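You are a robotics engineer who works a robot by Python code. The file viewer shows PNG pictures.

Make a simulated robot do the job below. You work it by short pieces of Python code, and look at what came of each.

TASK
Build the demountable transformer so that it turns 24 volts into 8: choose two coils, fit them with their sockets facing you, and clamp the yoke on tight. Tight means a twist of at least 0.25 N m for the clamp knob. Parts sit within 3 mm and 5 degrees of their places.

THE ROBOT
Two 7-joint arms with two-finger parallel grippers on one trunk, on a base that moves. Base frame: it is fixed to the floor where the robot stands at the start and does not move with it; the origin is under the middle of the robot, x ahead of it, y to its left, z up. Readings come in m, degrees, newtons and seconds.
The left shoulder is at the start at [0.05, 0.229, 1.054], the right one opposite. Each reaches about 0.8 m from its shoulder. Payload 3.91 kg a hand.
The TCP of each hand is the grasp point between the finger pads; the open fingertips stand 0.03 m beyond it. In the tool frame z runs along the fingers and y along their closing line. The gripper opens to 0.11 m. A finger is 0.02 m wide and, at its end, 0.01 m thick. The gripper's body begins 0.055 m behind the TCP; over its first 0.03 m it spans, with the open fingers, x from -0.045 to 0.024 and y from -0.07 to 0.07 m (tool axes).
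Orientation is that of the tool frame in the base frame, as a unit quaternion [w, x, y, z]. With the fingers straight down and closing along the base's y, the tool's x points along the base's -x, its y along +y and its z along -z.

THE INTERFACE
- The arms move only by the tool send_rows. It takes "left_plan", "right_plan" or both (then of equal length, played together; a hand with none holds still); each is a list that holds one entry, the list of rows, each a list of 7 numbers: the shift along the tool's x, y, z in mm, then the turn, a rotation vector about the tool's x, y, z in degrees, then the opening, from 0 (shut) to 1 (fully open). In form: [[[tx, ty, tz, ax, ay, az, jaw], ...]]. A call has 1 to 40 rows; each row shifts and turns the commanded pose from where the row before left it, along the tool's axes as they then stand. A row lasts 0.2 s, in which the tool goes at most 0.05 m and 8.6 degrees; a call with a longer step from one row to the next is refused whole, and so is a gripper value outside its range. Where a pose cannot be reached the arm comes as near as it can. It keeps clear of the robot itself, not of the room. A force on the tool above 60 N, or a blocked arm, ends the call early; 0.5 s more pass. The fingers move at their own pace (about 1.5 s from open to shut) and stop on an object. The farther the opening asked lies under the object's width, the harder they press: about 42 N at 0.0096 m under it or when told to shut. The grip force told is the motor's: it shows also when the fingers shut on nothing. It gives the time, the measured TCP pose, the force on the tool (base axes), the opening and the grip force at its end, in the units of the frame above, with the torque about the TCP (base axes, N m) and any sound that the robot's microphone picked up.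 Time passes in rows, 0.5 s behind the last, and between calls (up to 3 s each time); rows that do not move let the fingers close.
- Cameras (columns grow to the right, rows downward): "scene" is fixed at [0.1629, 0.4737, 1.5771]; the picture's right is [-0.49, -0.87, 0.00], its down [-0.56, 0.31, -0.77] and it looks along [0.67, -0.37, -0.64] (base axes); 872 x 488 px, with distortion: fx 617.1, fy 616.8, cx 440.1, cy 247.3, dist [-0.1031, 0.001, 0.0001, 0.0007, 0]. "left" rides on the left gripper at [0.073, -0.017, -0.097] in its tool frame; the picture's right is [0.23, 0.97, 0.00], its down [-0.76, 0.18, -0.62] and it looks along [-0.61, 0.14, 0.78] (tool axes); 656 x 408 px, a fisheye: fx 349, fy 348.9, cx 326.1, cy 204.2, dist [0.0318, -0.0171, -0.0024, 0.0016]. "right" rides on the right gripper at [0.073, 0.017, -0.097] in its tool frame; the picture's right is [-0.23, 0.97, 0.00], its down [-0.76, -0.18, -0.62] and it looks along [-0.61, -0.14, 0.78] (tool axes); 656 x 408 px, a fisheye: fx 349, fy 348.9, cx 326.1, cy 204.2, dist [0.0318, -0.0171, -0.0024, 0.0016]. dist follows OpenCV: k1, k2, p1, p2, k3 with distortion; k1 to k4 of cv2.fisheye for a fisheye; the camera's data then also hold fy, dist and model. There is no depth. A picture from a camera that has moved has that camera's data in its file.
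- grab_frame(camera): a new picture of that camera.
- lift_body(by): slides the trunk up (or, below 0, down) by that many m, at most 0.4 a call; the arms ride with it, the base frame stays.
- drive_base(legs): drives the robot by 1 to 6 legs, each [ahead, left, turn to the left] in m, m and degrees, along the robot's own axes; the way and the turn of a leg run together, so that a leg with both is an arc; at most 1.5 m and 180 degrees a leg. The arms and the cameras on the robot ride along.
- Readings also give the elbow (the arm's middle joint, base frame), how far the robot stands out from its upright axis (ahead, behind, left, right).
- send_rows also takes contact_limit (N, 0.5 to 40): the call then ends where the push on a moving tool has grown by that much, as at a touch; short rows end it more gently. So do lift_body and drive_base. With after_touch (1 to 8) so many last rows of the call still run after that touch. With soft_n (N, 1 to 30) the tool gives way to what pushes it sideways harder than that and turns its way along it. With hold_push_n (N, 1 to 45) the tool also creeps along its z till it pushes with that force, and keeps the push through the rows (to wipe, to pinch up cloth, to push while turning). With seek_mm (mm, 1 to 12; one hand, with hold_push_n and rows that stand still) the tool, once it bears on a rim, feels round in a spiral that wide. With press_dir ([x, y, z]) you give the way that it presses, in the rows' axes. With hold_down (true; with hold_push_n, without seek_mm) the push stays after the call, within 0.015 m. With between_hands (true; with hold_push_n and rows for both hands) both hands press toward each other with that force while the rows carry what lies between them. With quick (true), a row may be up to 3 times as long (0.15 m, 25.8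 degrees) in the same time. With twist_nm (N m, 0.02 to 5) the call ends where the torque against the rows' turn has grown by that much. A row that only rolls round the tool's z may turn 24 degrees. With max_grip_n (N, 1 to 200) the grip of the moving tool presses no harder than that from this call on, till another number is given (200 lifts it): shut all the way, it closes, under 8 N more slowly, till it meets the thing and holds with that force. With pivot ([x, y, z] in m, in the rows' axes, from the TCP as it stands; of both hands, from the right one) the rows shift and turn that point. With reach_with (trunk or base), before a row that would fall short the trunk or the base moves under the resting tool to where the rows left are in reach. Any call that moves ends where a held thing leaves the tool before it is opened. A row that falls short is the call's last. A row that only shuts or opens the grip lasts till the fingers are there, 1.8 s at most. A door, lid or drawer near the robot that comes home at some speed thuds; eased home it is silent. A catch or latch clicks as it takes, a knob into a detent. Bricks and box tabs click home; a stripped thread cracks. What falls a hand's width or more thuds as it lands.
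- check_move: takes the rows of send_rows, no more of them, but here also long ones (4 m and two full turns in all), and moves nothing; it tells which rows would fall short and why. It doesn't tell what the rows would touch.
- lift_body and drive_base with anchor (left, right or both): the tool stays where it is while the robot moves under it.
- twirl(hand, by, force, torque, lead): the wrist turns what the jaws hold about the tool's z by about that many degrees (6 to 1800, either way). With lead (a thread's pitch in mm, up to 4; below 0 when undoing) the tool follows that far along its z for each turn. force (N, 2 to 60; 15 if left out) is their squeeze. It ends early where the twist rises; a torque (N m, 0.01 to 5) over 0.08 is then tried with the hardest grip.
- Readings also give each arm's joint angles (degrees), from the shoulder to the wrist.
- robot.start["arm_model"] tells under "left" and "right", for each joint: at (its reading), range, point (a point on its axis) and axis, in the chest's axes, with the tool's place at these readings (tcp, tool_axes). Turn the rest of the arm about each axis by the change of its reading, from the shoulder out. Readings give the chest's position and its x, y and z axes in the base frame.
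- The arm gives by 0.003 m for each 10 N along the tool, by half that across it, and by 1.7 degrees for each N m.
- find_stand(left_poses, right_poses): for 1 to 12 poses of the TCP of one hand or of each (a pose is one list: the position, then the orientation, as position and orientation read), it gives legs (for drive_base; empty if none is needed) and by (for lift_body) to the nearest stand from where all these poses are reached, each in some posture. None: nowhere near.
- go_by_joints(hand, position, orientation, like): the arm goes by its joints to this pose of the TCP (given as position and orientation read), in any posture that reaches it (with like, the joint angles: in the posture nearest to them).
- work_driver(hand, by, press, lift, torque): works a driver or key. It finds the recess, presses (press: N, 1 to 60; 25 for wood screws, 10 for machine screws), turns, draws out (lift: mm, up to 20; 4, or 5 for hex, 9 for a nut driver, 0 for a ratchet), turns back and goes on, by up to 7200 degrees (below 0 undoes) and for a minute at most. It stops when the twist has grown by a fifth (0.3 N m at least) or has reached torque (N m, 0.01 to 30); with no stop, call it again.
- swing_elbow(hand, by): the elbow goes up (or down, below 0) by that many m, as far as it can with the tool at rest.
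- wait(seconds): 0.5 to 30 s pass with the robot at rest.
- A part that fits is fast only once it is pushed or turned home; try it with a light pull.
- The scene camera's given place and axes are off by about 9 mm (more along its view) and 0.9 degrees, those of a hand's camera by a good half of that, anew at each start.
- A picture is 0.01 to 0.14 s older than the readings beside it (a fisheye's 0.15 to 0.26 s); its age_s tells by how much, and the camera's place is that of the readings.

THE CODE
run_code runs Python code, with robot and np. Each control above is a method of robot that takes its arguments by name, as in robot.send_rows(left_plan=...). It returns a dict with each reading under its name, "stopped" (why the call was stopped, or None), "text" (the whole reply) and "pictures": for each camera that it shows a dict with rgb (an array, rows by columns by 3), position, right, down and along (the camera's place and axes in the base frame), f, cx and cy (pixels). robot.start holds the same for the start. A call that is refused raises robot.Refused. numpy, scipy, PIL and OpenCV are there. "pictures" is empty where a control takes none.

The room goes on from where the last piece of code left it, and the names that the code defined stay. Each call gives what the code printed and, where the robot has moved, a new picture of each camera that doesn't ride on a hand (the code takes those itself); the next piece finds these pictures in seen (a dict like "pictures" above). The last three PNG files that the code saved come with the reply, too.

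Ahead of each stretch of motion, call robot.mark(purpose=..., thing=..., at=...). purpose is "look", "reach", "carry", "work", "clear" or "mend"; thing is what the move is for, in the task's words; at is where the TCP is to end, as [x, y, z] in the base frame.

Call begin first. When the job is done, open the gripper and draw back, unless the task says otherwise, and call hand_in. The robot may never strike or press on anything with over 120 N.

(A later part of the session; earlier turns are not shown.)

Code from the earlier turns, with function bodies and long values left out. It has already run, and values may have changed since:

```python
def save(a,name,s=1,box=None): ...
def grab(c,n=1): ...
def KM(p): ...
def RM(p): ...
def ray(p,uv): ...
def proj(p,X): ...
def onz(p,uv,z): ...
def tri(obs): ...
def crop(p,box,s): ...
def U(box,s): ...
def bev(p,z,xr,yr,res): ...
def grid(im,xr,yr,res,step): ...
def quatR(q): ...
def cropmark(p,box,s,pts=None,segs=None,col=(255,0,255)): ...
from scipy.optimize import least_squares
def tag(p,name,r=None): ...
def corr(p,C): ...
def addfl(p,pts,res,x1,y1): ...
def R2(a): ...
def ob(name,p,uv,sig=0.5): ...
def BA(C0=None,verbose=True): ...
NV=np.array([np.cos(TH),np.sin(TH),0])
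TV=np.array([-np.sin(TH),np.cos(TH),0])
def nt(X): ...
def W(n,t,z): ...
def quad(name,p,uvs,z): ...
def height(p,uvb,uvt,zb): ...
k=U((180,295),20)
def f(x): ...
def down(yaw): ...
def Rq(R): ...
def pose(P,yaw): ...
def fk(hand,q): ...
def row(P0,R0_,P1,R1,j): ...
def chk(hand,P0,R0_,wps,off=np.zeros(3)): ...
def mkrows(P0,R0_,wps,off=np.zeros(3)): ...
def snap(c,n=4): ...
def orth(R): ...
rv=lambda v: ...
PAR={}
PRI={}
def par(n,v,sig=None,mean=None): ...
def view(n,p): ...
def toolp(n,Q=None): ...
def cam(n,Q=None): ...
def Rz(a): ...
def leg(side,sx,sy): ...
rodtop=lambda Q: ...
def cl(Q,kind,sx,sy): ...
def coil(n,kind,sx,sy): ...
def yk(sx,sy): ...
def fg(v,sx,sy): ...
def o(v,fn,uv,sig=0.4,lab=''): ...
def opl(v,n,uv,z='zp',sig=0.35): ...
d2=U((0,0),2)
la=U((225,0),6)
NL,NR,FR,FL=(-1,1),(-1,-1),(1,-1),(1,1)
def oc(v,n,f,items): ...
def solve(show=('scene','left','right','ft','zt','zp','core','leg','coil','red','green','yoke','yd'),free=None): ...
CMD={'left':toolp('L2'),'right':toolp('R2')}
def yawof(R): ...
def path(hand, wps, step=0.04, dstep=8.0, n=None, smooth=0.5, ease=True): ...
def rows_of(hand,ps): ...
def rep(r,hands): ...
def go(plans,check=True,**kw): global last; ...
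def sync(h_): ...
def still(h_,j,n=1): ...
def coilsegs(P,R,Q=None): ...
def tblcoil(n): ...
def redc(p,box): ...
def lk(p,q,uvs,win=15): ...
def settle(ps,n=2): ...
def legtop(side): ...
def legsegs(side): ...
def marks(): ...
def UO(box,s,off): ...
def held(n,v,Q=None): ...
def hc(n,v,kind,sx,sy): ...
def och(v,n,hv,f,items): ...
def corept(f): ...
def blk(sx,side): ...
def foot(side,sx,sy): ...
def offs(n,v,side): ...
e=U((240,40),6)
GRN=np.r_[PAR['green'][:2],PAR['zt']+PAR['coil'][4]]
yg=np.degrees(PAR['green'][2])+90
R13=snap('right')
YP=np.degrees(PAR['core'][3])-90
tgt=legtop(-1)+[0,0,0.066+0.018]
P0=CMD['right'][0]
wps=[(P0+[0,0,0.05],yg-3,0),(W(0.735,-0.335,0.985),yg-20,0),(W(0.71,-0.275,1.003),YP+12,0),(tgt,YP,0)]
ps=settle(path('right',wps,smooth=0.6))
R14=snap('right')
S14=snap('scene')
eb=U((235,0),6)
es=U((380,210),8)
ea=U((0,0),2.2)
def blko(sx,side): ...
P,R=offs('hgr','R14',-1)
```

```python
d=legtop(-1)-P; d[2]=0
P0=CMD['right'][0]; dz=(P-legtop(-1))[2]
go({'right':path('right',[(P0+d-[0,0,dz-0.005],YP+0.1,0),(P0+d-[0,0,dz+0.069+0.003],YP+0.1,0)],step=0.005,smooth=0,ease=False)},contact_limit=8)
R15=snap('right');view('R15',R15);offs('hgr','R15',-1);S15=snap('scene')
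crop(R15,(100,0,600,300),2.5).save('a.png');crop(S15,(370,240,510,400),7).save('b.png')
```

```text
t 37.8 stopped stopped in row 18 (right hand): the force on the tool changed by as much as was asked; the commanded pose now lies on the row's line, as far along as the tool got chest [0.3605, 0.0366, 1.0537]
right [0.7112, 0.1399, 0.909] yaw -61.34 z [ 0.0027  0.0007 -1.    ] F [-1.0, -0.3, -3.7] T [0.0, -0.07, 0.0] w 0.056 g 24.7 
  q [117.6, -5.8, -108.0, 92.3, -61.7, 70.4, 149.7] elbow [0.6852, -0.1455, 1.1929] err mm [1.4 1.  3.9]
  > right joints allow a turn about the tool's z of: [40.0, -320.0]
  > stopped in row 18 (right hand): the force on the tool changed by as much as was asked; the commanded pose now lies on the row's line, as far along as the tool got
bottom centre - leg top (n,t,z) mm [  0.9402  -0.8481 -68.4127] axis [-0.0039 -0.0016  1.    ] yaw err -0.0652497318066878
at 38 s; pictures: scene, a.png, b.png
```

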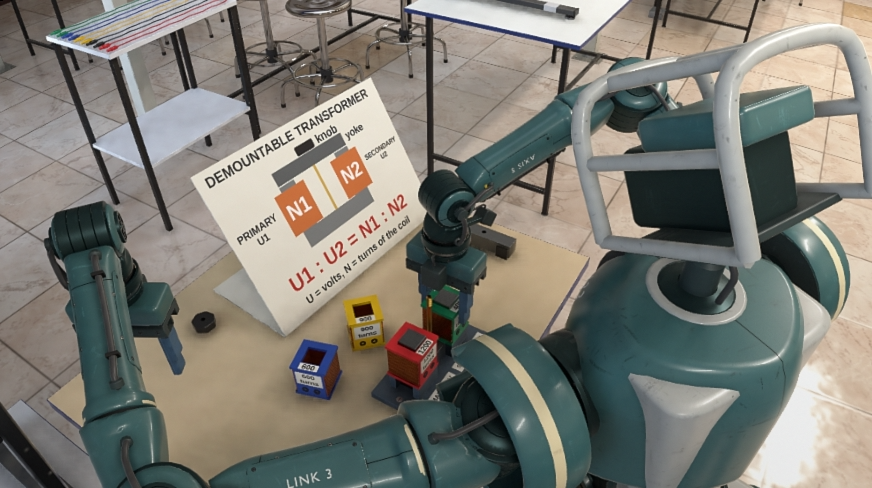

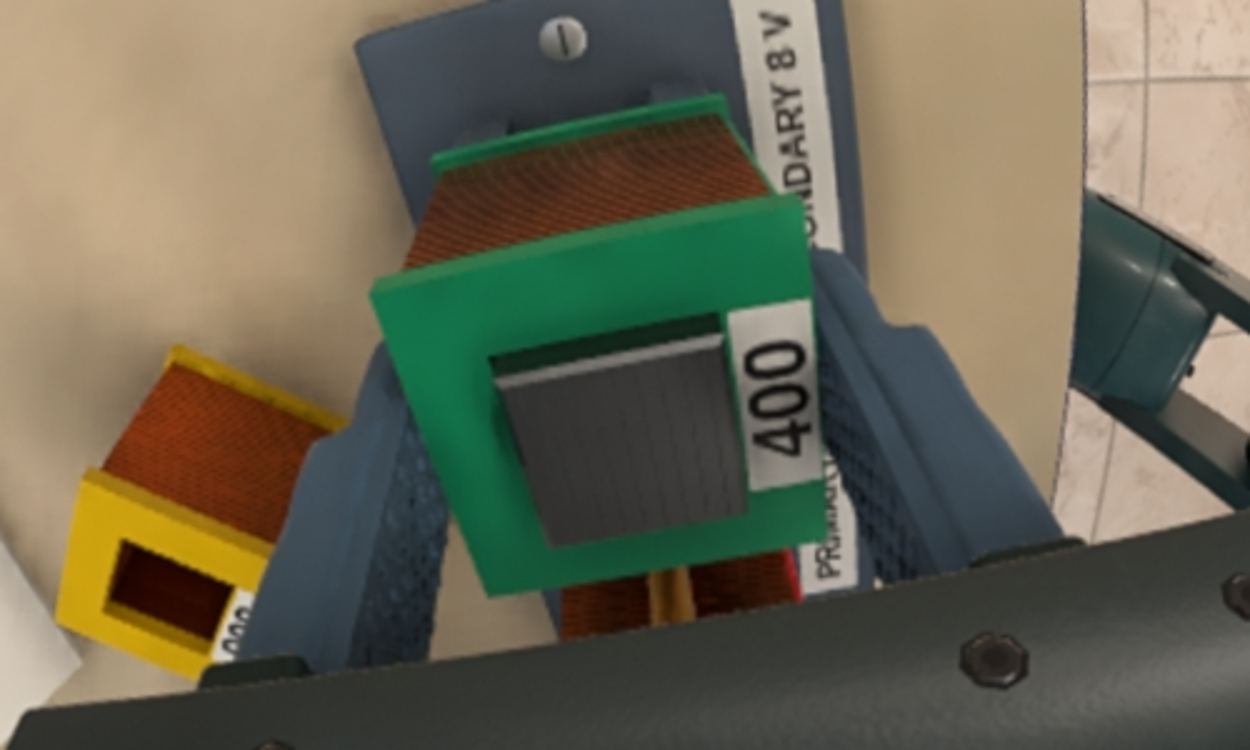

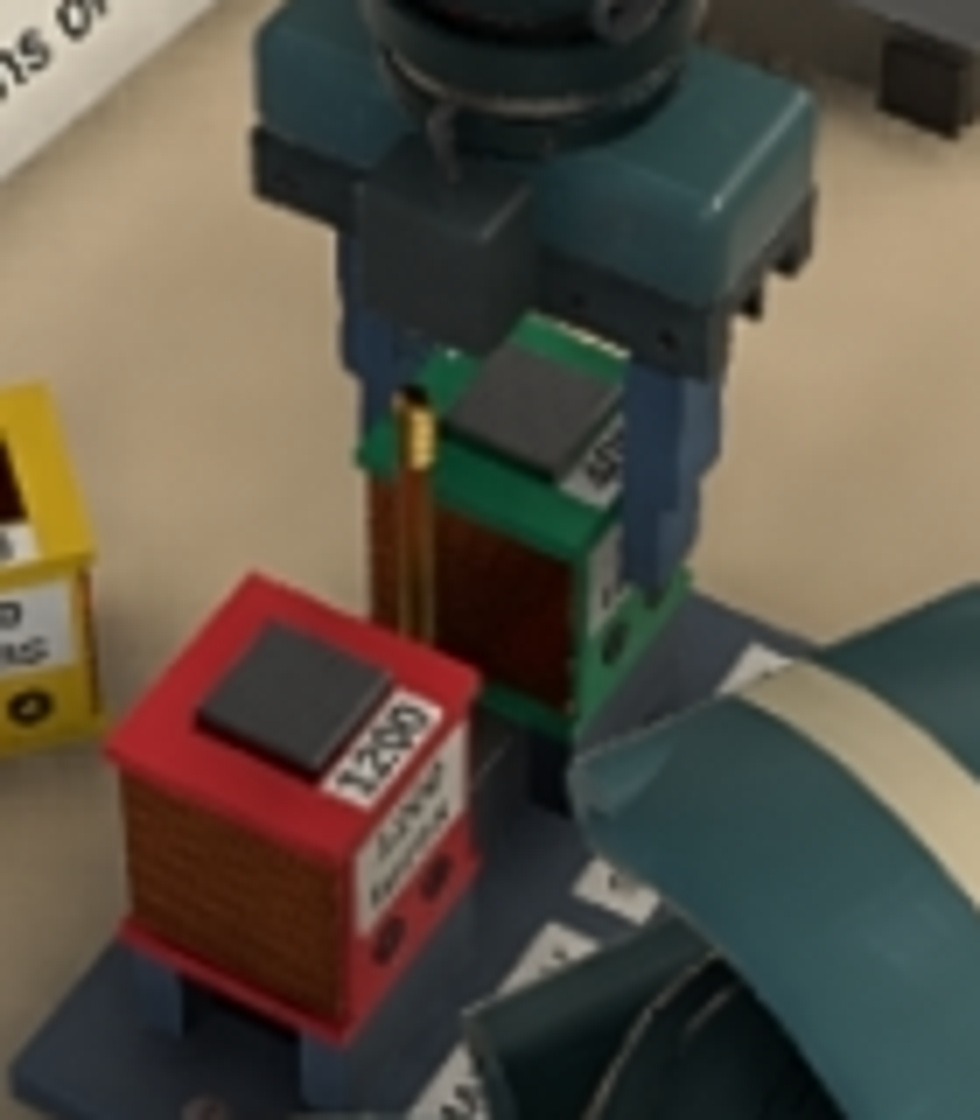

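```python
P0=CMD['right'][0]
robot.mark(purpose='clear',thing='400-turn coil',at=P0.tolist())
go({'right':[(P0-[0,0,0.0007],CMD['right'][1],0.0),(P0-[0,0,0.0007],CMD['right'][1],0.72)]})
YK=yk(0,0)(PAR); yy=np.degrees(PAR['yoke'][2])
robot.mark(purpose='reach',thing='yoke',at=(YK+[0,0,0.005]).tolist())
wps=[(P0+[0,0,0.052],YP,0.72),(W(0.70,-0.29,0.97),YP+22,0.68),(YK+[0,0,0.09],yy-5,0.5),(YK+[0,0,0.05],yy,0.5)]
go({'right':settle(path('right',wps,smooth=0.5),3)})
R16=snap('right');view('R16',R16);S16=snap('scene')
def ysegs():
    pts=[yk(*cn)(PAR) for cn in (NL,NR,FR,FL,NL)]; return list(zip(pts[:-1],pts[1:]))
cropmark(cam('R16'),(240,0,450,260),5,[YK],ysegs(),col=(0,255,255)).save('b.png');crop(S16,(370,250,510,410),7).save('c.png')
```

```text
t 38.7 stopped None chest [0.3604, 0.0366, 1.0538]
right [0.7101, 0.1412, 0.9082] yaw -61.34 z [ 0.0027  0.0007 -1.    ] F [0.5, 0.5, -0.1] T [-0.04, 0.0, -0.04] w 0.0788 g 0.1 
  q [117.5, -5.8, -108.1, 92.3, -61.8, 70.3, 149.7] elbow [0.6852, -0.1455, 1.1929] err mm [-1.1  1.3 -0.1]
  > right joints allow a turn about the tool's z of: [40.0, -320.0]
t 42.4 stopped None chest [0.3604, 0.0366, 1.0538]
right [0.8934, -0.0559, 0.8802] yaw 28.35 z [-0.0019 -0.0005 -1.    ] F [-0.6, -0.3, -0.3] T [0.0, -0.01, -0.01] w 0.0543 g 0.0 
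  q [100.8, 20.3, -104.1, 76.5, -77.5, 82.6, 25.5] elbow [0.705, -0.2825, 1.1047] err mm [ 1.1 -0.1 -1.2]
  > right joints allow a turn about the tool's z of: [150.0, -190.0]
at 42 s; pictures: scene, b.png, c.png
```

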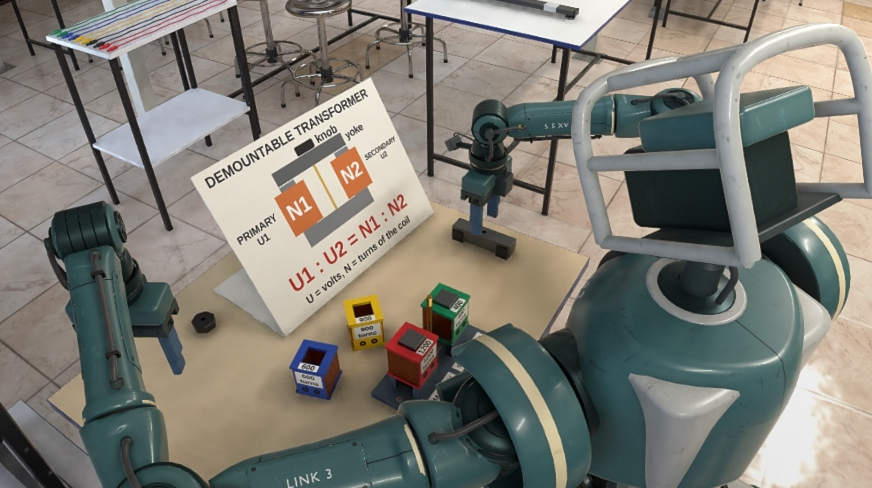

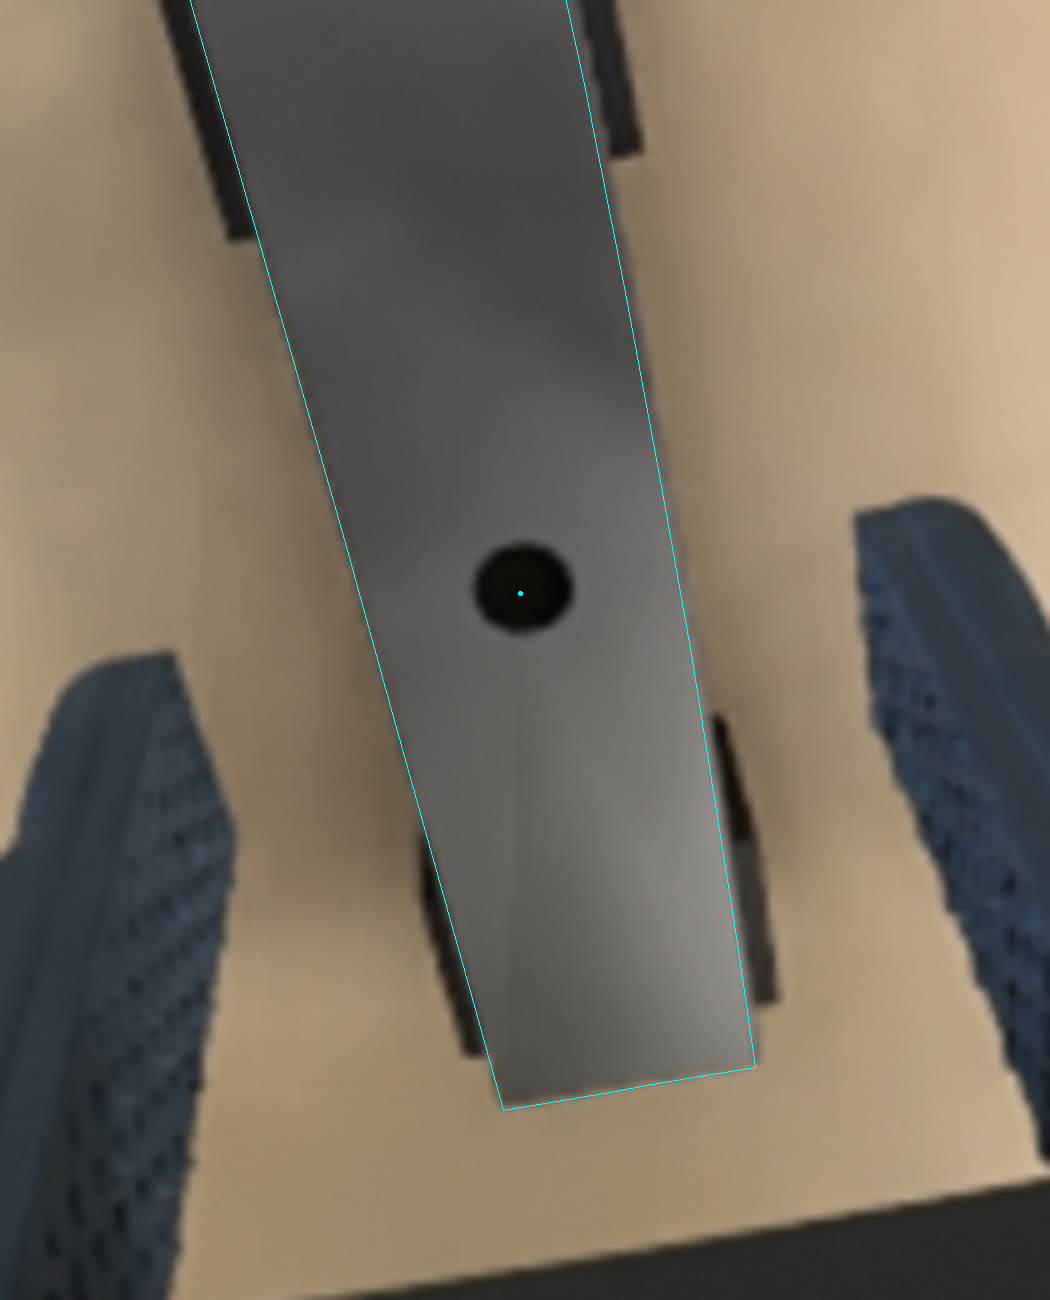

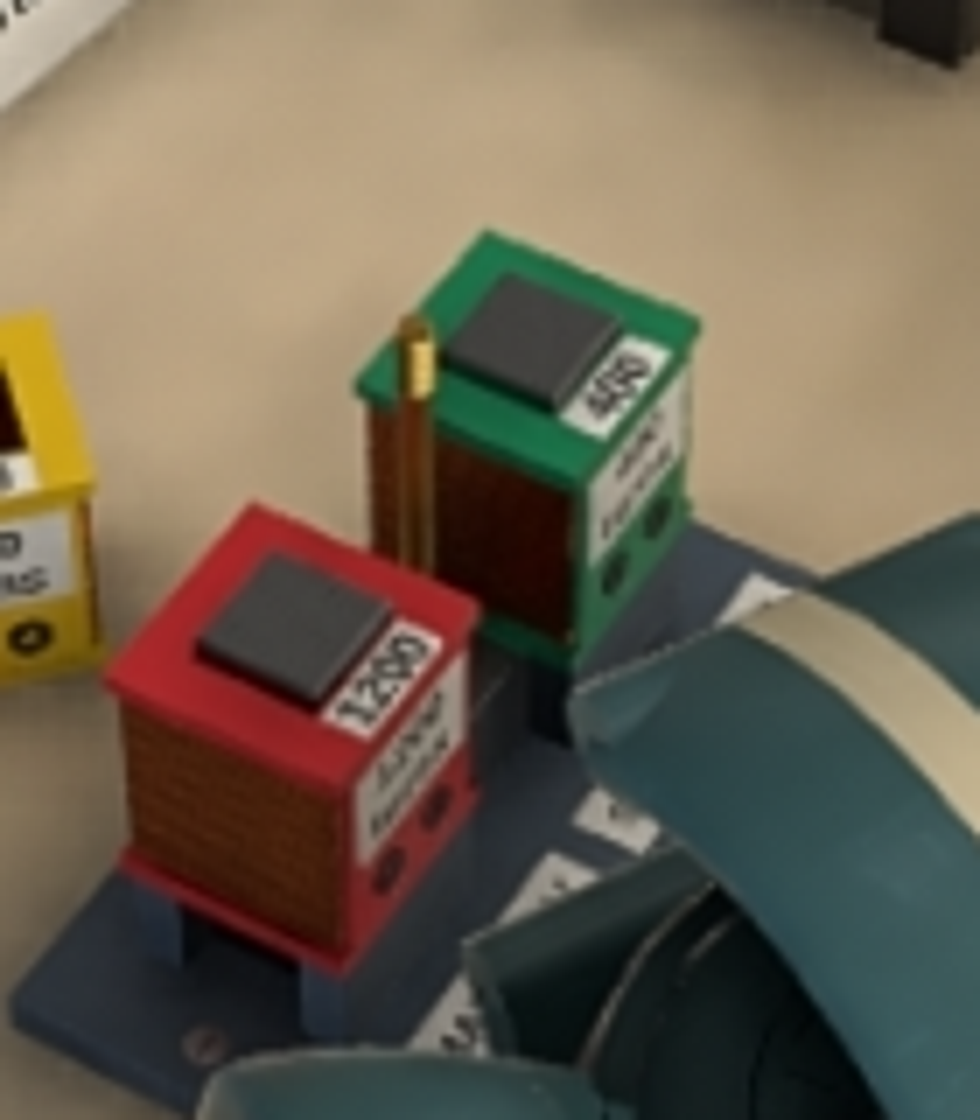

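```python
e=U((240,0),5)
PRI['vR16']=(np.zeros(6),np.array([.0007]*3+[.0015]*3))
o('R16',yk(0,0),e(523,587),0.3,'yoke');o('R16',yk(*NL),e(502,1105),0.5,'yoke');o('R16',yk(*NR),e(760,1064),0.5,'yoke')
solve(show=('right','yoke','yd','zt','vR16'))
c16=cam('R16'); YK=yk(0,0)(PAR)
Q_=onz(c16,[e(192,0),e(502,1105),e(578,0),e(760,1064)],YK[2]); dirs=[Q_[0]-Q_[1],Q_[2]-Q_[3]]; ya=[np.degrees(np.arctan2(d[1],d[0])) for d in dirs]; print(ya)
yy=np.mean(ya+[np.degrees(PAR['yoke'][2])])
CMD['right']=(toolp('R16')[0]*0.8+CMD['right'][0]*0.2,CMD['right'][1])
go({'right':settle(path('right',[(YK+[0,0,0.005],yy,0.5)],step=0.025),1)})
go({'right':still('right',0.0,2)},max_grip_n=45)
R17=snap('right');view('R17',R17)
cropmark(cam('R17'),(200,0,500,290),4.5,[YK],ysegs(),col=(0,255,255)).save('b.png')
```

```text
chi2 372.3579177820269 dof 523
right [-0.0083  0.005   0.0032 -0.0172  0.0037 -0.0019] sd(1e-3) [0.2  0.56 0.72 1.22 1.03 1.03]
yoke [ 0.8926 -0.0558  0.4934] sd(1e-3) [0.41 0.32 2.98]
yd [0.0626 0.0146 0.0308] sd(1e-3) [0.23 0.16 0.44]
zt [0.8004] sd(1e-3) [0.91]
vR16 [-0.0004 -0.     -0.      0.0001  0.0001  0.0001] sd(1e-3) [0.53 0.38 0.57 1.49 1.48 1.45]
  out R0 f3 [118. 114.] [-2.4  0.7]
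  out S0 hredt [418. 318.] [-1.1  0.9]
  out R2 f2 [230. 171.] [ 2.1 -0.3]
  out L1 redb [143.  40.] [ 1.6 -1. ]
  out R8 hredh [297. 144.] [-1.4  0.8]
[np.float64(28.258623636358404), np.float64(28.157853757826377)]
t 43.7 stopped None chest [0.3603, 0.0366, 1.0538]
right [0.8921, -0.055, 0.8363] yaw 28.35 z [-0.0039 -0.001  -1.    ] F [-0.7, 0.0, -0.2] T [0.01, 0.0, 0.01] w 0.0543 g 0.1 
  q [96.8, 20.0, -105.9, 76.7, -80.4, 78.5, 26.2] elbow [0.7042, -0.2858, 1.0843] err mm [-0.5  0.8  0.1]
  > right joints allow a turn about the tool's z of: [150.0, -190.0]
t 44.7 stopped None chest [0.3604, 0.0365, 1.0538]
right [0.8924, -0.0555, 0.8361] yaw 28.35 z [-0.0034 -0.0029 -1.    ] F [0.4, -1.7, 1.0] T [0.01, 0.02, -0.01] w 0.0301 g 42.1 
  q [96.8, 20.1, -105.9, 76.7, -80.5, 78.5, 26.1] elbow [0.7042, -0.2858, 1.0843] err mm [-0.2  0.3 -0.1]
  > right joints allow a turn about the tool's z of: [150.0, -190.0]
at 45 s; pictures: scene, b.png
```

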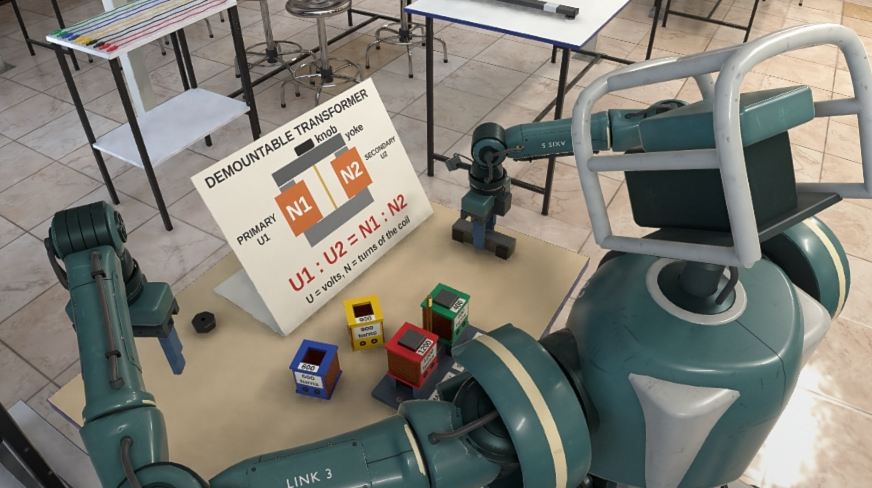

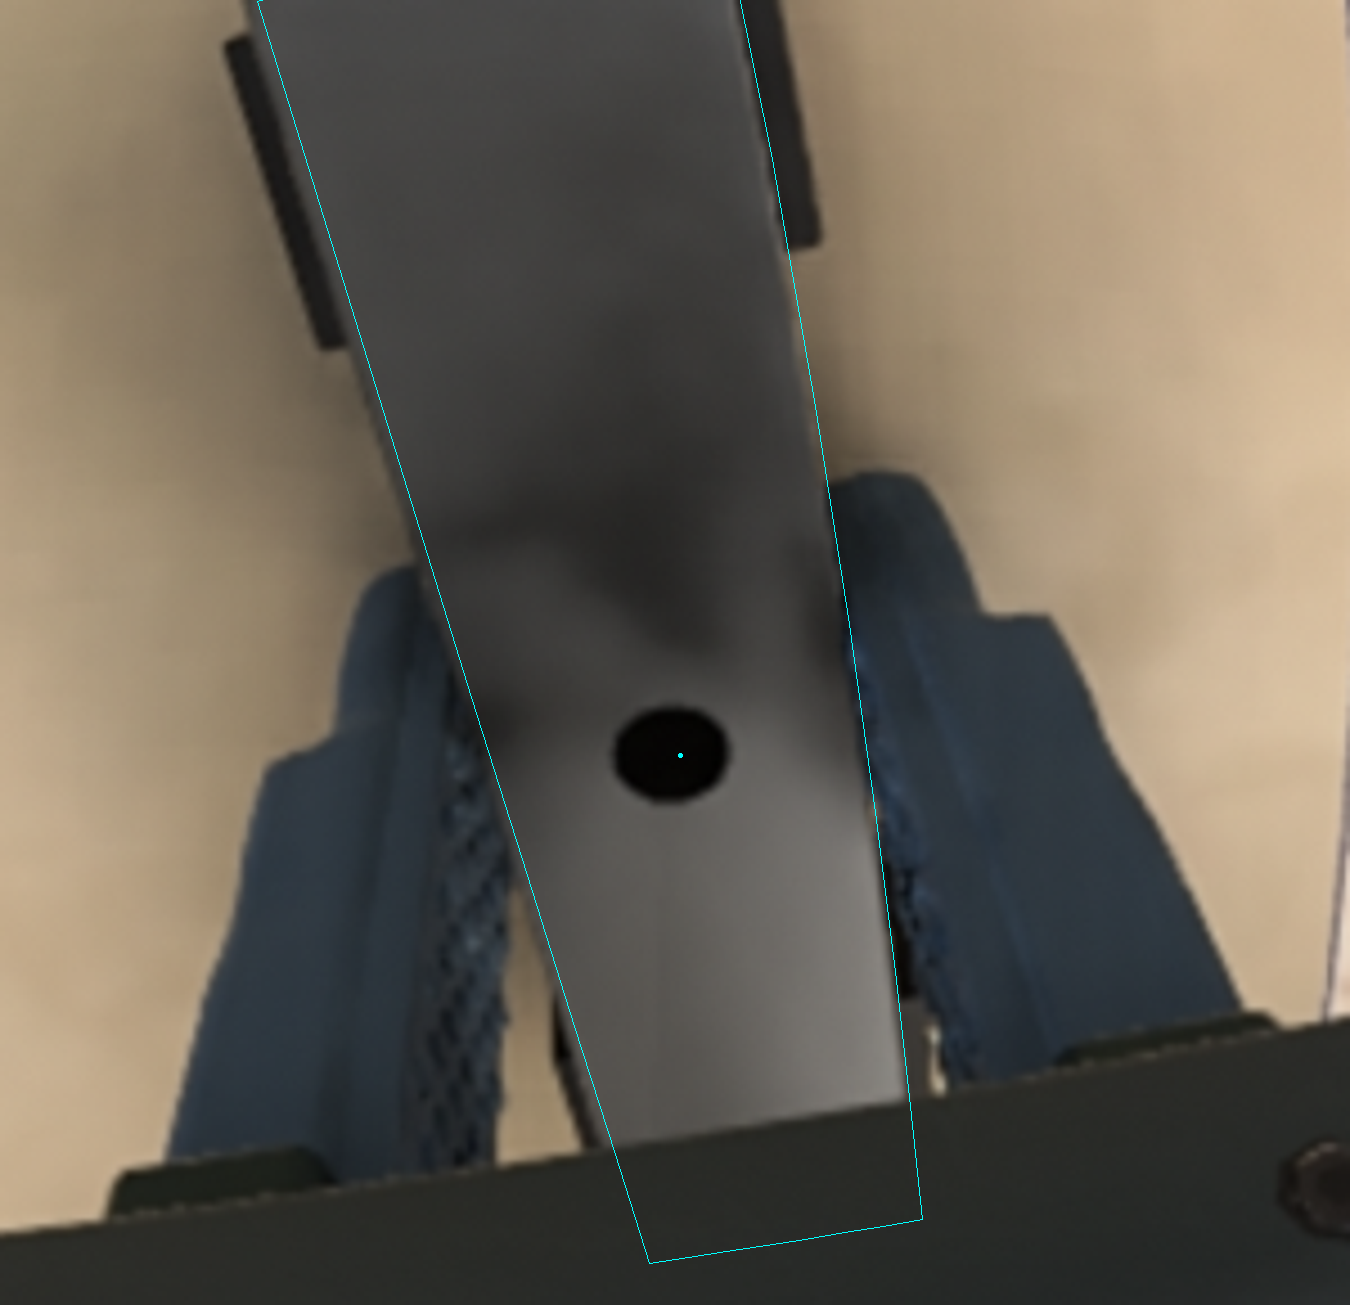

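```python
YP=np.degrees(PAR['core'][3])-90
RT=rodtop(PAR); tgt=RT+[0,0,0.036+0.008]
P0=CMD['right'][0]
wps=[(P0+[0,0,0.05],yy-3,0),(W(0.73,-0.40,0.985),yy-42,0),(W(0.70,-0.28,1.012),YP+18,0),(W(0.69,-0.2,1.008),YP+2,0),(tgt,YP+0.1,0)]
ps=settle(path('right',wps,smooth=0.6),3)
print(len(ps),[ (nt(p[0]).round(3).tolist(),round(yawof(p[1]))) for p in ps])
robot.mark(purpose='carry',thing='yoke',at=(PAR['core'][:3]+[0,0,0.033]).tolist())
go({'right':ps})
R18=snap('right');view('R18',R18);S18=snap('scene')
cropmark(cam('R18'),(60,0,560,300),3,marks(),coilsegs(*tblcoil('yel')),col=(255,0,255)).save('a.png')
crop(S18,(380,230,500,390),9).save('c.png')
```

```text
18 [([0.754, -0.481, 0.849], 27), ([0.753, -0.479, 0.874], 25), ([0.749, -0.467, 0.904], 18), ([0.745, -0.451, 0.923], 11), ([0.74, -0.435, 0.942], 3), ([0.736, -0.419, 0.961], -4), ([0.731, -0.401, 0.979], -12), ([0.724, -0.376, 0.99], -19), ([0.716, -0.346, 0.997], -27), ([0.709, -0.315, 1.004], -35), ([0.702, -0.283, 1.009], -42), ([0.696, -0.248, 1.01], -50), ([0.692, -0.21, 1.007], -56), ([0.69, -0.186, 1.002], -60), ([0.689, -0.174, 0.999], -61), ([0.689, -0.174, 0.999], -61), ([0.689, -0.174, 0.999], -61), ([0.689, -0.174, 0.999], -61)]
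t 48.4 stopped None chest [0.3607, 0.0367, 1.0542]
right [0.6855, 0.1822, 0.9984] yaw -61.08 z [ 0.0007 -0.0027 -1.    ] F [0.6, 0.5, -8.1] T [-0.01, 0.04, 0.0] w 0.0301 g 41.6 
  q [126.0, -11.3, -99.7, 82.4, -52.1, 80.2, 147.9] elbow [0.6555, -0.1136, 1.231] err mm [-1.1  0.5 -0.3]
  > right joints allow a turn about the tool's z of: [40.0, -330.0]
at 48 s; pictures: scene, a.png, c.png
```

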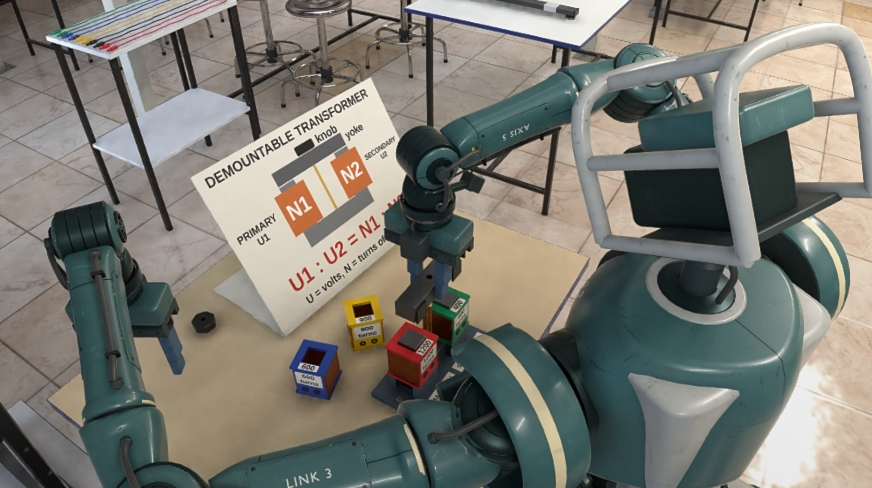

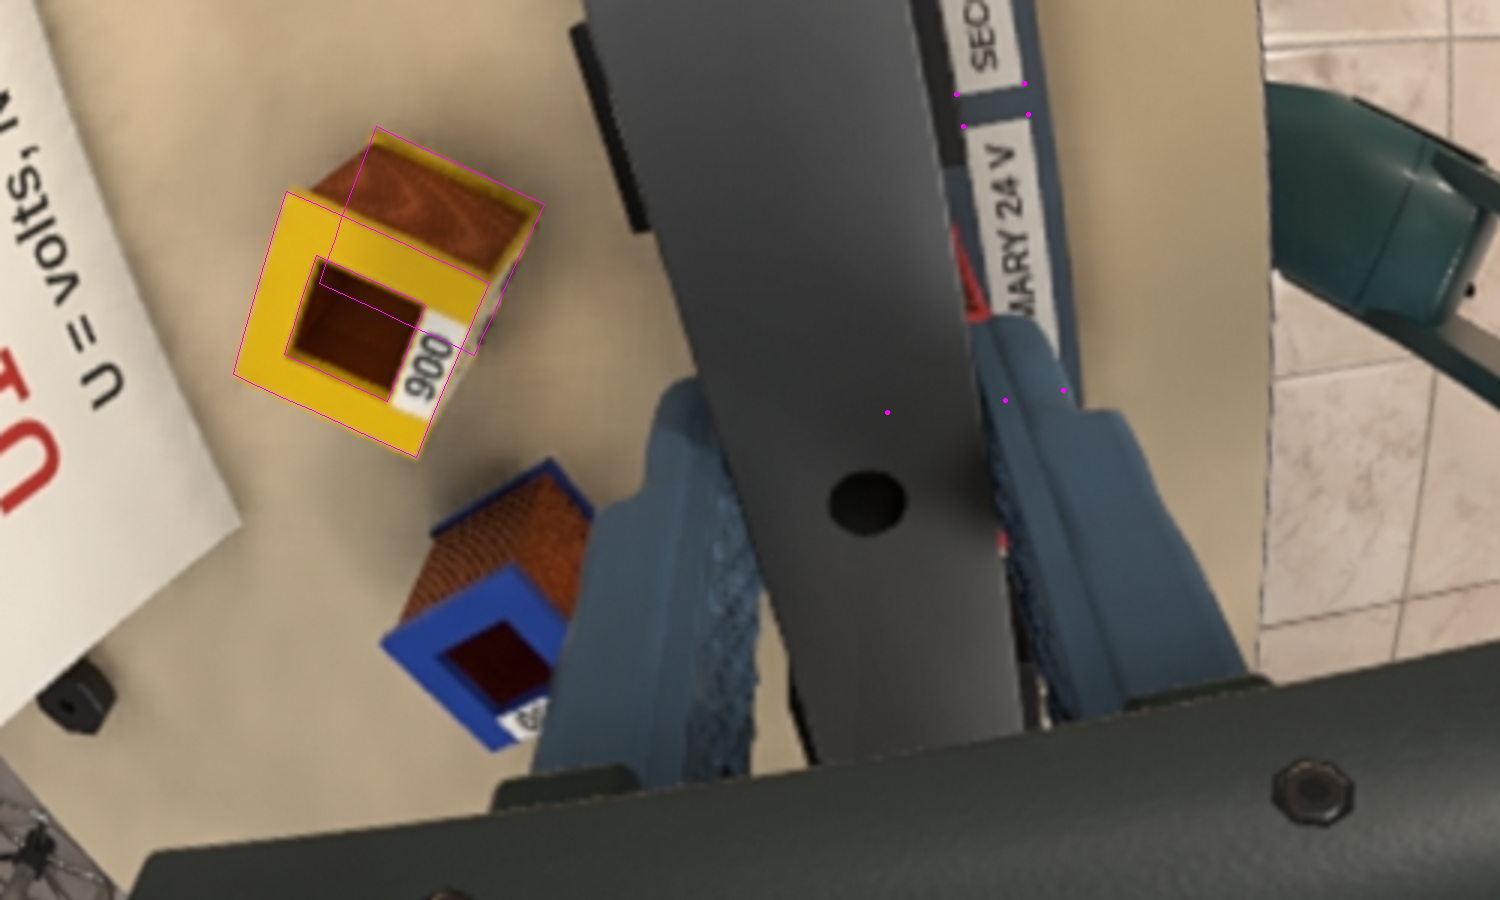

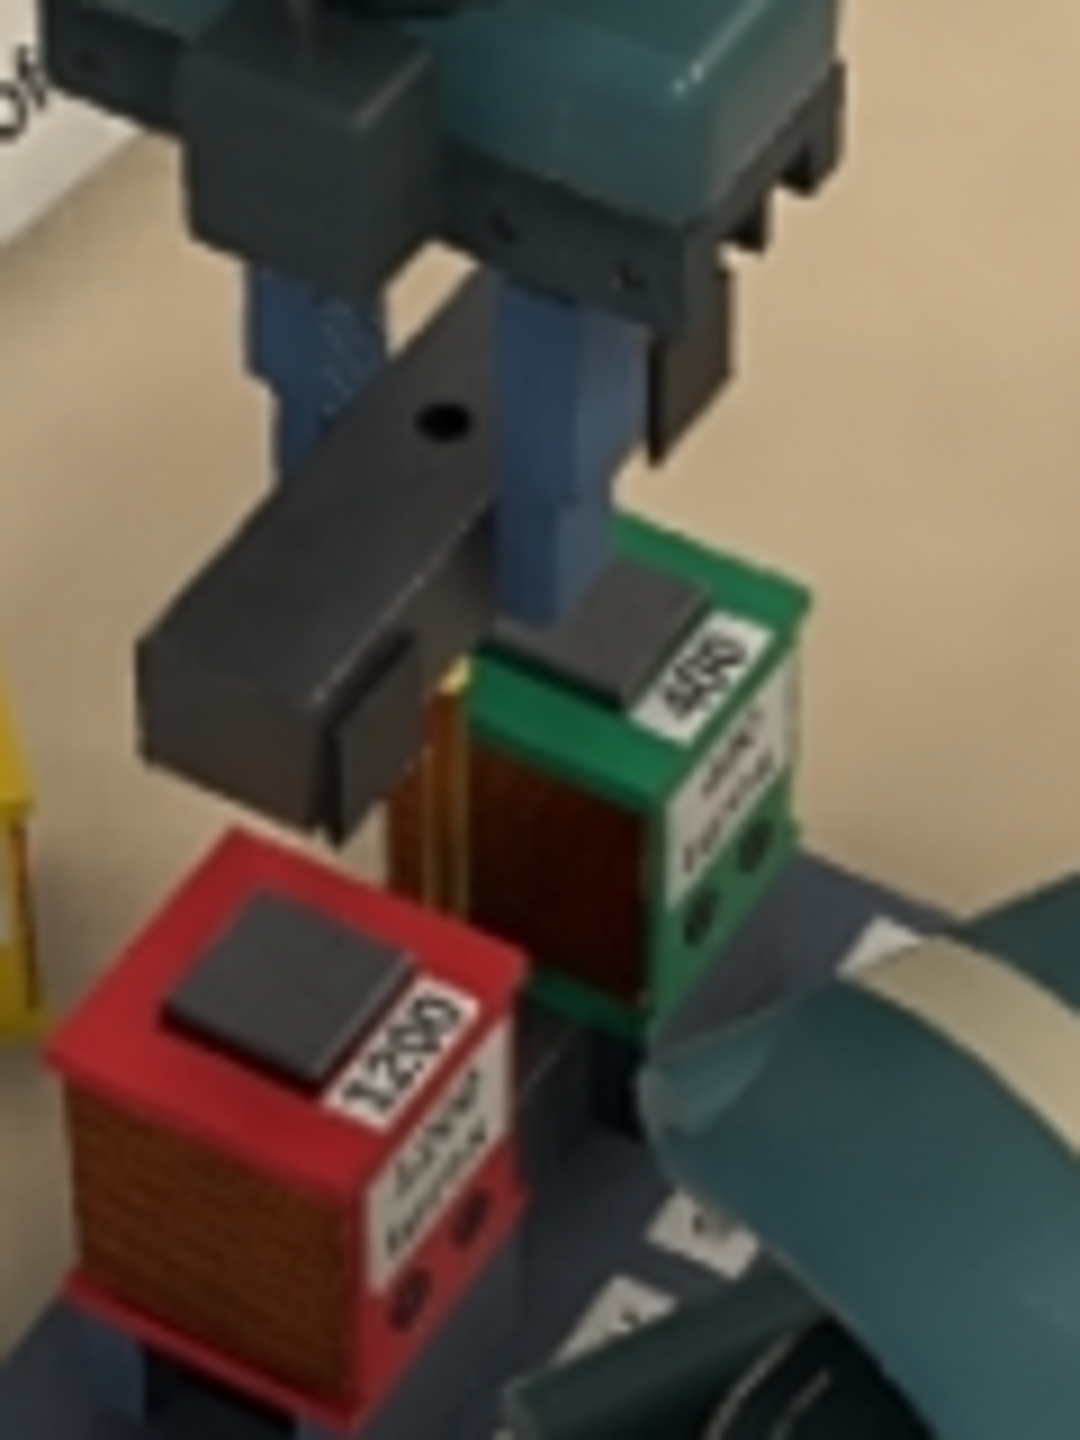

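```python
e=U((60,0),3);es=U((380,230),9)
PRI['vR18']=(np.zeros(6),np.array([.0007]*3+[.0015]*3))
oc('R18','yel',e,[('t',(-1,1),(287,192)),('t',(-1,-1),(233,375)),('t',(1,-1),(417,460)),('h',(-1,1),(316,256)),('h',(-1,-1),(285,355)),('h',(1,1),(425,307))])
opl('R18','sNL',e(1024,84),sig=0.5);opl('R18','pNR',e(1029,116),sig=0.5)
par('hy',[0,0,0.005,0,0,0],[0.002,0.0004,0.001,0.004,0.006,0.003])
def hyk(v,sx,sy,dz=0):
    def f(Q):
        P,R=toolp(v,Q); return P+R@(Q['hy'][:3]+rv(Q['hy'][3:])@[sx*Q['yd'][0],sy*Q['yd'][1],dz])
    return f
o('R18',hyk('R18',0,0),e(867.3,503.2),0.3,'hy');o('S0',hyk('R18',0,0),es(444,422),0.3,'hy');o('S0',hyk('R18',-1,1),es(312,712),0.5,'hy');o('S0',hyk('R18',-1,-1),es(135,640),0.5,'hy')
par('knob',[0.952,0.4785,0.8155])
kn=lambda Q: Q['knob']
o('S0',kn,k(462,487),0.4,'knob');o('R18',kn,e(68,706),0.6,'knob');o('L3',kn,d2(627,522),1.5,'knob')
solve(show=('right','core','hy','vR18','knob'))
Rc_=Rz(PAR['core'][3]); HB=hyk('R18',0,0,0.028)(PAR); print(Rc_.T@(HB-rodtop(PAR))*1000)
d=hyk('R18',-1,0)(PAR)-hyk('R18',1,0)(PAR); print(Rc_.T@d*1000)
```

```text
chi2 378.98083900660083 dof 550
right [-0.0083  0.005   0.0031 -0.0171  0.0037 -0.0018] sd(1e-3) [0.19 0.46 0.59 1.17 0.99 1.  ]
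core [0.6866 0.1818 0.9112 0.5038] sd(1e-3) [0.21 0.22 0.74 2.01]
hy [ 0.0007  0.0001  0.0051 -0.0001  0.0004 -0.    ] sd(1e-3) [0.35 0.16 0.7  3.99 5.56 2.89]
vR18 [ 0.0002 -0.     -0.0001 -0.0005  0.0002 -0.0001] sd(1e-3) [0.34 0.34 0.43 1.36 1.29 1.23]
knob [0.9474 0.4763 0.8197] sd(1e-3) [1.16 0.81 1.32]
  out R0 f3 [118. 114.] [-2.3  0.7]
  out S0 hredt [418. 318.] [-1.1  0.9]
  out R2 f2 [230. 171.] [ 2.1 -0.3]
  out L1 redb [143.  40.] [ 1.6 -1. ]
  out R8 hredh [297. 144.] [-1.4  0.8]
[-0.4472 -0.2556 10.7931]
[ -0.2671 125.2616  -0.4749]
at 48 s; pictures: none, as the robot has not moved
```

```python
d=rodtop(PAR)-HB; dz=-d[2]; d[2]=0
P0=CMD['right'][0]
go({'right':path('right',[(P0+d-[0,0,dz-0.004],YP,0),(P0+d-[0,0,dz+0.0435+0.005],YP,0)],step=0.004,smooth=0,ease=False)},contact_limit=10)
R19=snap('right');view('R19',R19);S19=snap('scene')
print('yoke top - leg top',Rc_.T@(hyk('R19',0,0)(PAR)-PAR['core'][:3])*1000)
crop(R19,(100,0,600,300),2.5).save('a.png');crop(S19,(370,250,500,400),8).save('b.png')
```

```text
t 52.2 stopped stopped in row 15 (right hand): the force on the tool changed by as much as was asked; the commanded pose now lies on the row's line, as far along as the tool got chest [0.3606, 0.0367, 1.0542]
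right [0.6866, 0.1834, 0.9443] yaw -60.93 z [-0.0034  0.002  -1.    ] F [0.0, -0.5, -5.8] T [0.1, 0.03, -0.01] w 0.0301 g 42.2 
  q [122.1, -12.6, -104.2, 85.9, -55.7, 73.5, 150.1] elbow [0.6639, -0.1089, 1.2112] err mm [-0.3  1.2  4.9]
  > right joints allow a turn about the tool's z of: [30.0, -330.0]
  > stopped in row 15 (right hand): the force on the tool changed by as much as was asked; the commanded pose now lies on the row's line, as far along as the tool got
yoke top - leg top [ 0.6719  0.735  27.7395]
at 52 s; pictures: scene, a.png, b.png
```

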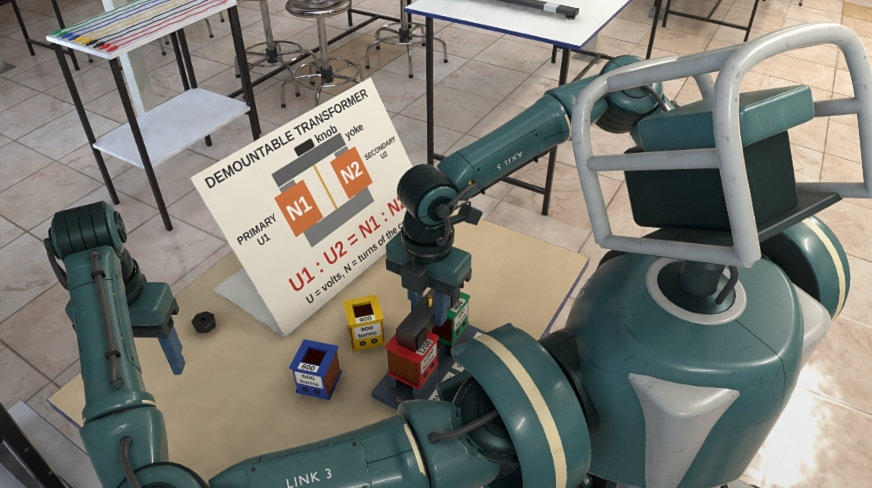

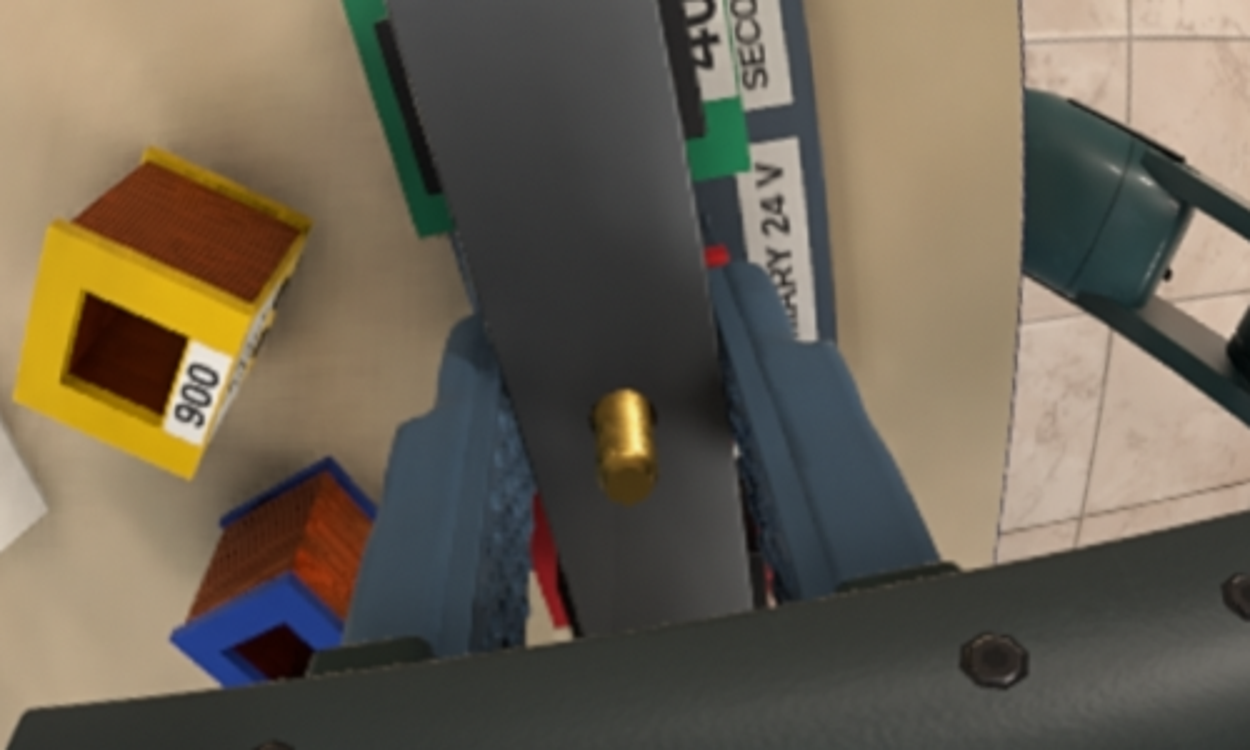

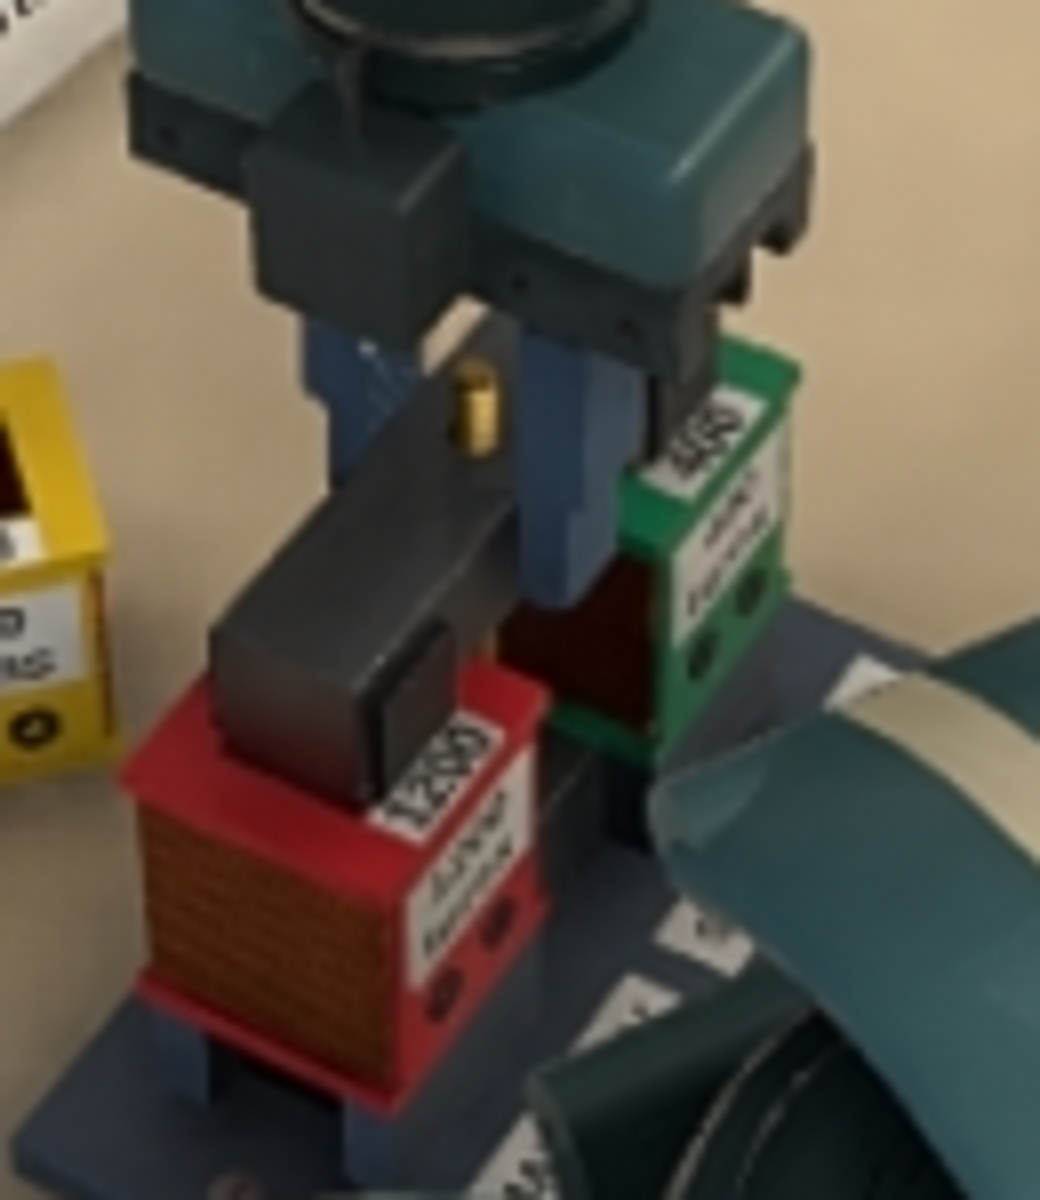

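```python
Sc=cam('S0'); A0=onz(Sc,(284,336),0.8004);B0=onz(Sc,(433,212),0.8004)
s=least_squares(lambda x: np.r_[proj(Sc,x)-(191,178),proj(Sc,x+B0-A0)-(370.5,77)],A0+[0.08,0.04,0.25]); print('apex',nt(s.x),'foot',nt(A0),'knob',nt(PAR['knob']))
P0=CMD['right'][0]
robot.mark(purpose='clear',thing='yoke',at=P0.tolist())
go({'right':[(P0-[0,0,0.0008],CMD['right'][1],0.0),(P0-[0,0,0.0008],CMD['right'][1],0.5)]})
R20=snap('right');view('R20',R20)
KN=PAR['knob'].copy()
robot.mark(purpose='reach',thing='clamp knob',at=[KN[0],KN[1],0.835])
pr=path('right',[(P0+[0,0,0.06],YP,0.5),(W(0.67,-0.27,1.02),YP+10,0.5),(np.array([0.74,-0.13,1.02]),-25,0.5)],n=13)
pl=path('left',[(KN+0.025*TV-0.02*NV+[0,0,0.085],116,0.6),(KN+[0,0,0.055],112.7,0.6)],n=13)
go({'right':settle(pr,3),'left':settle(pl,3)})
L4=snap('left',6);view('L4',L4);S20=snap('scene')
gam=lambda im,g=0.55: im.point(lambda v:int(255*(v/255)**g))
save(L4['rgb'],'a.png',2)
uv=proj(cam('L4'),KN); bx=(int(uv[0])-70,int(uv[1])-70,int(uv[0])+70,int(uv[1])+60); print(bx)
gam(cropmark(cam('L4'),bx,9,[KN])).save('b.png');crop(S20,(370,250,500,400),8).save('c.png')
```

```text
apex [ 1.0792 -0.115   1.0591] foot [ 0.9288 -0.098   0.8004] knob [ 1.0596 -0.0427  0.8197]
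t 53.1 stopped None chest [0.3604, 0.0366, 1.0543]
right [0.6855, 0.1817, 0.9445] yaw -60.93 z [-0.0017  0.001  -1.    ] F [-0.5, 0.7, -0.4] T [0.03, 0.0, 0.02] w 0.0546 g 0.1 
  q [122.0, -12.5, -104.3, 86.2, -55.8, 73.3, 150.2] elbow [0.6611, -0.1065, 1.2085] err mm [-1.1 -1.7  1. ]
  > right joints allow a turn about the tool's z of: [30.0, -330.0]
t 56.4 stopped None chest [0.3609, 0.0357, 1.0546]
right [0.7371, -0.1305, 1.0188] yaw -25.29 z [ 0.0063  0.0006 -1.    ] F [-0.7, 0.6, -0.4] T [0.0, 0.02, -0.01] w 0.0546 g 0.0 
  q [123.5, 45.0, -99.9, 113.8, -63.3, 93.5, 92.6] elbow [0.6063, -0.3991, 1.1786] err mm [-2.9 -0.5 -1.2]
left [0.9489, 0.4763, 0.8722] yaw 113.00 z [-0.0033  0.0022 -1.    ] F [0.5, 0.2, -0.6] T [0.0, 0.0, -0.05] w 0.0656 g 0.1 
  q [91.0, 44.7, -90.6, 46.6, 90.2, -90.8, -64.7] elbow [0.6456, 0.4675, 1.058] err mm [ 1.5 -0.  -2.5]
  > left joints allow a turn about the tool's z of: [100.0, -230.0]
  > right joints allow a turn about the tool's z of: [100.0, -270.0]
(262, 65, 402, 195)
at 56 s; pictures: scene, a.png, b.png, c.png
```

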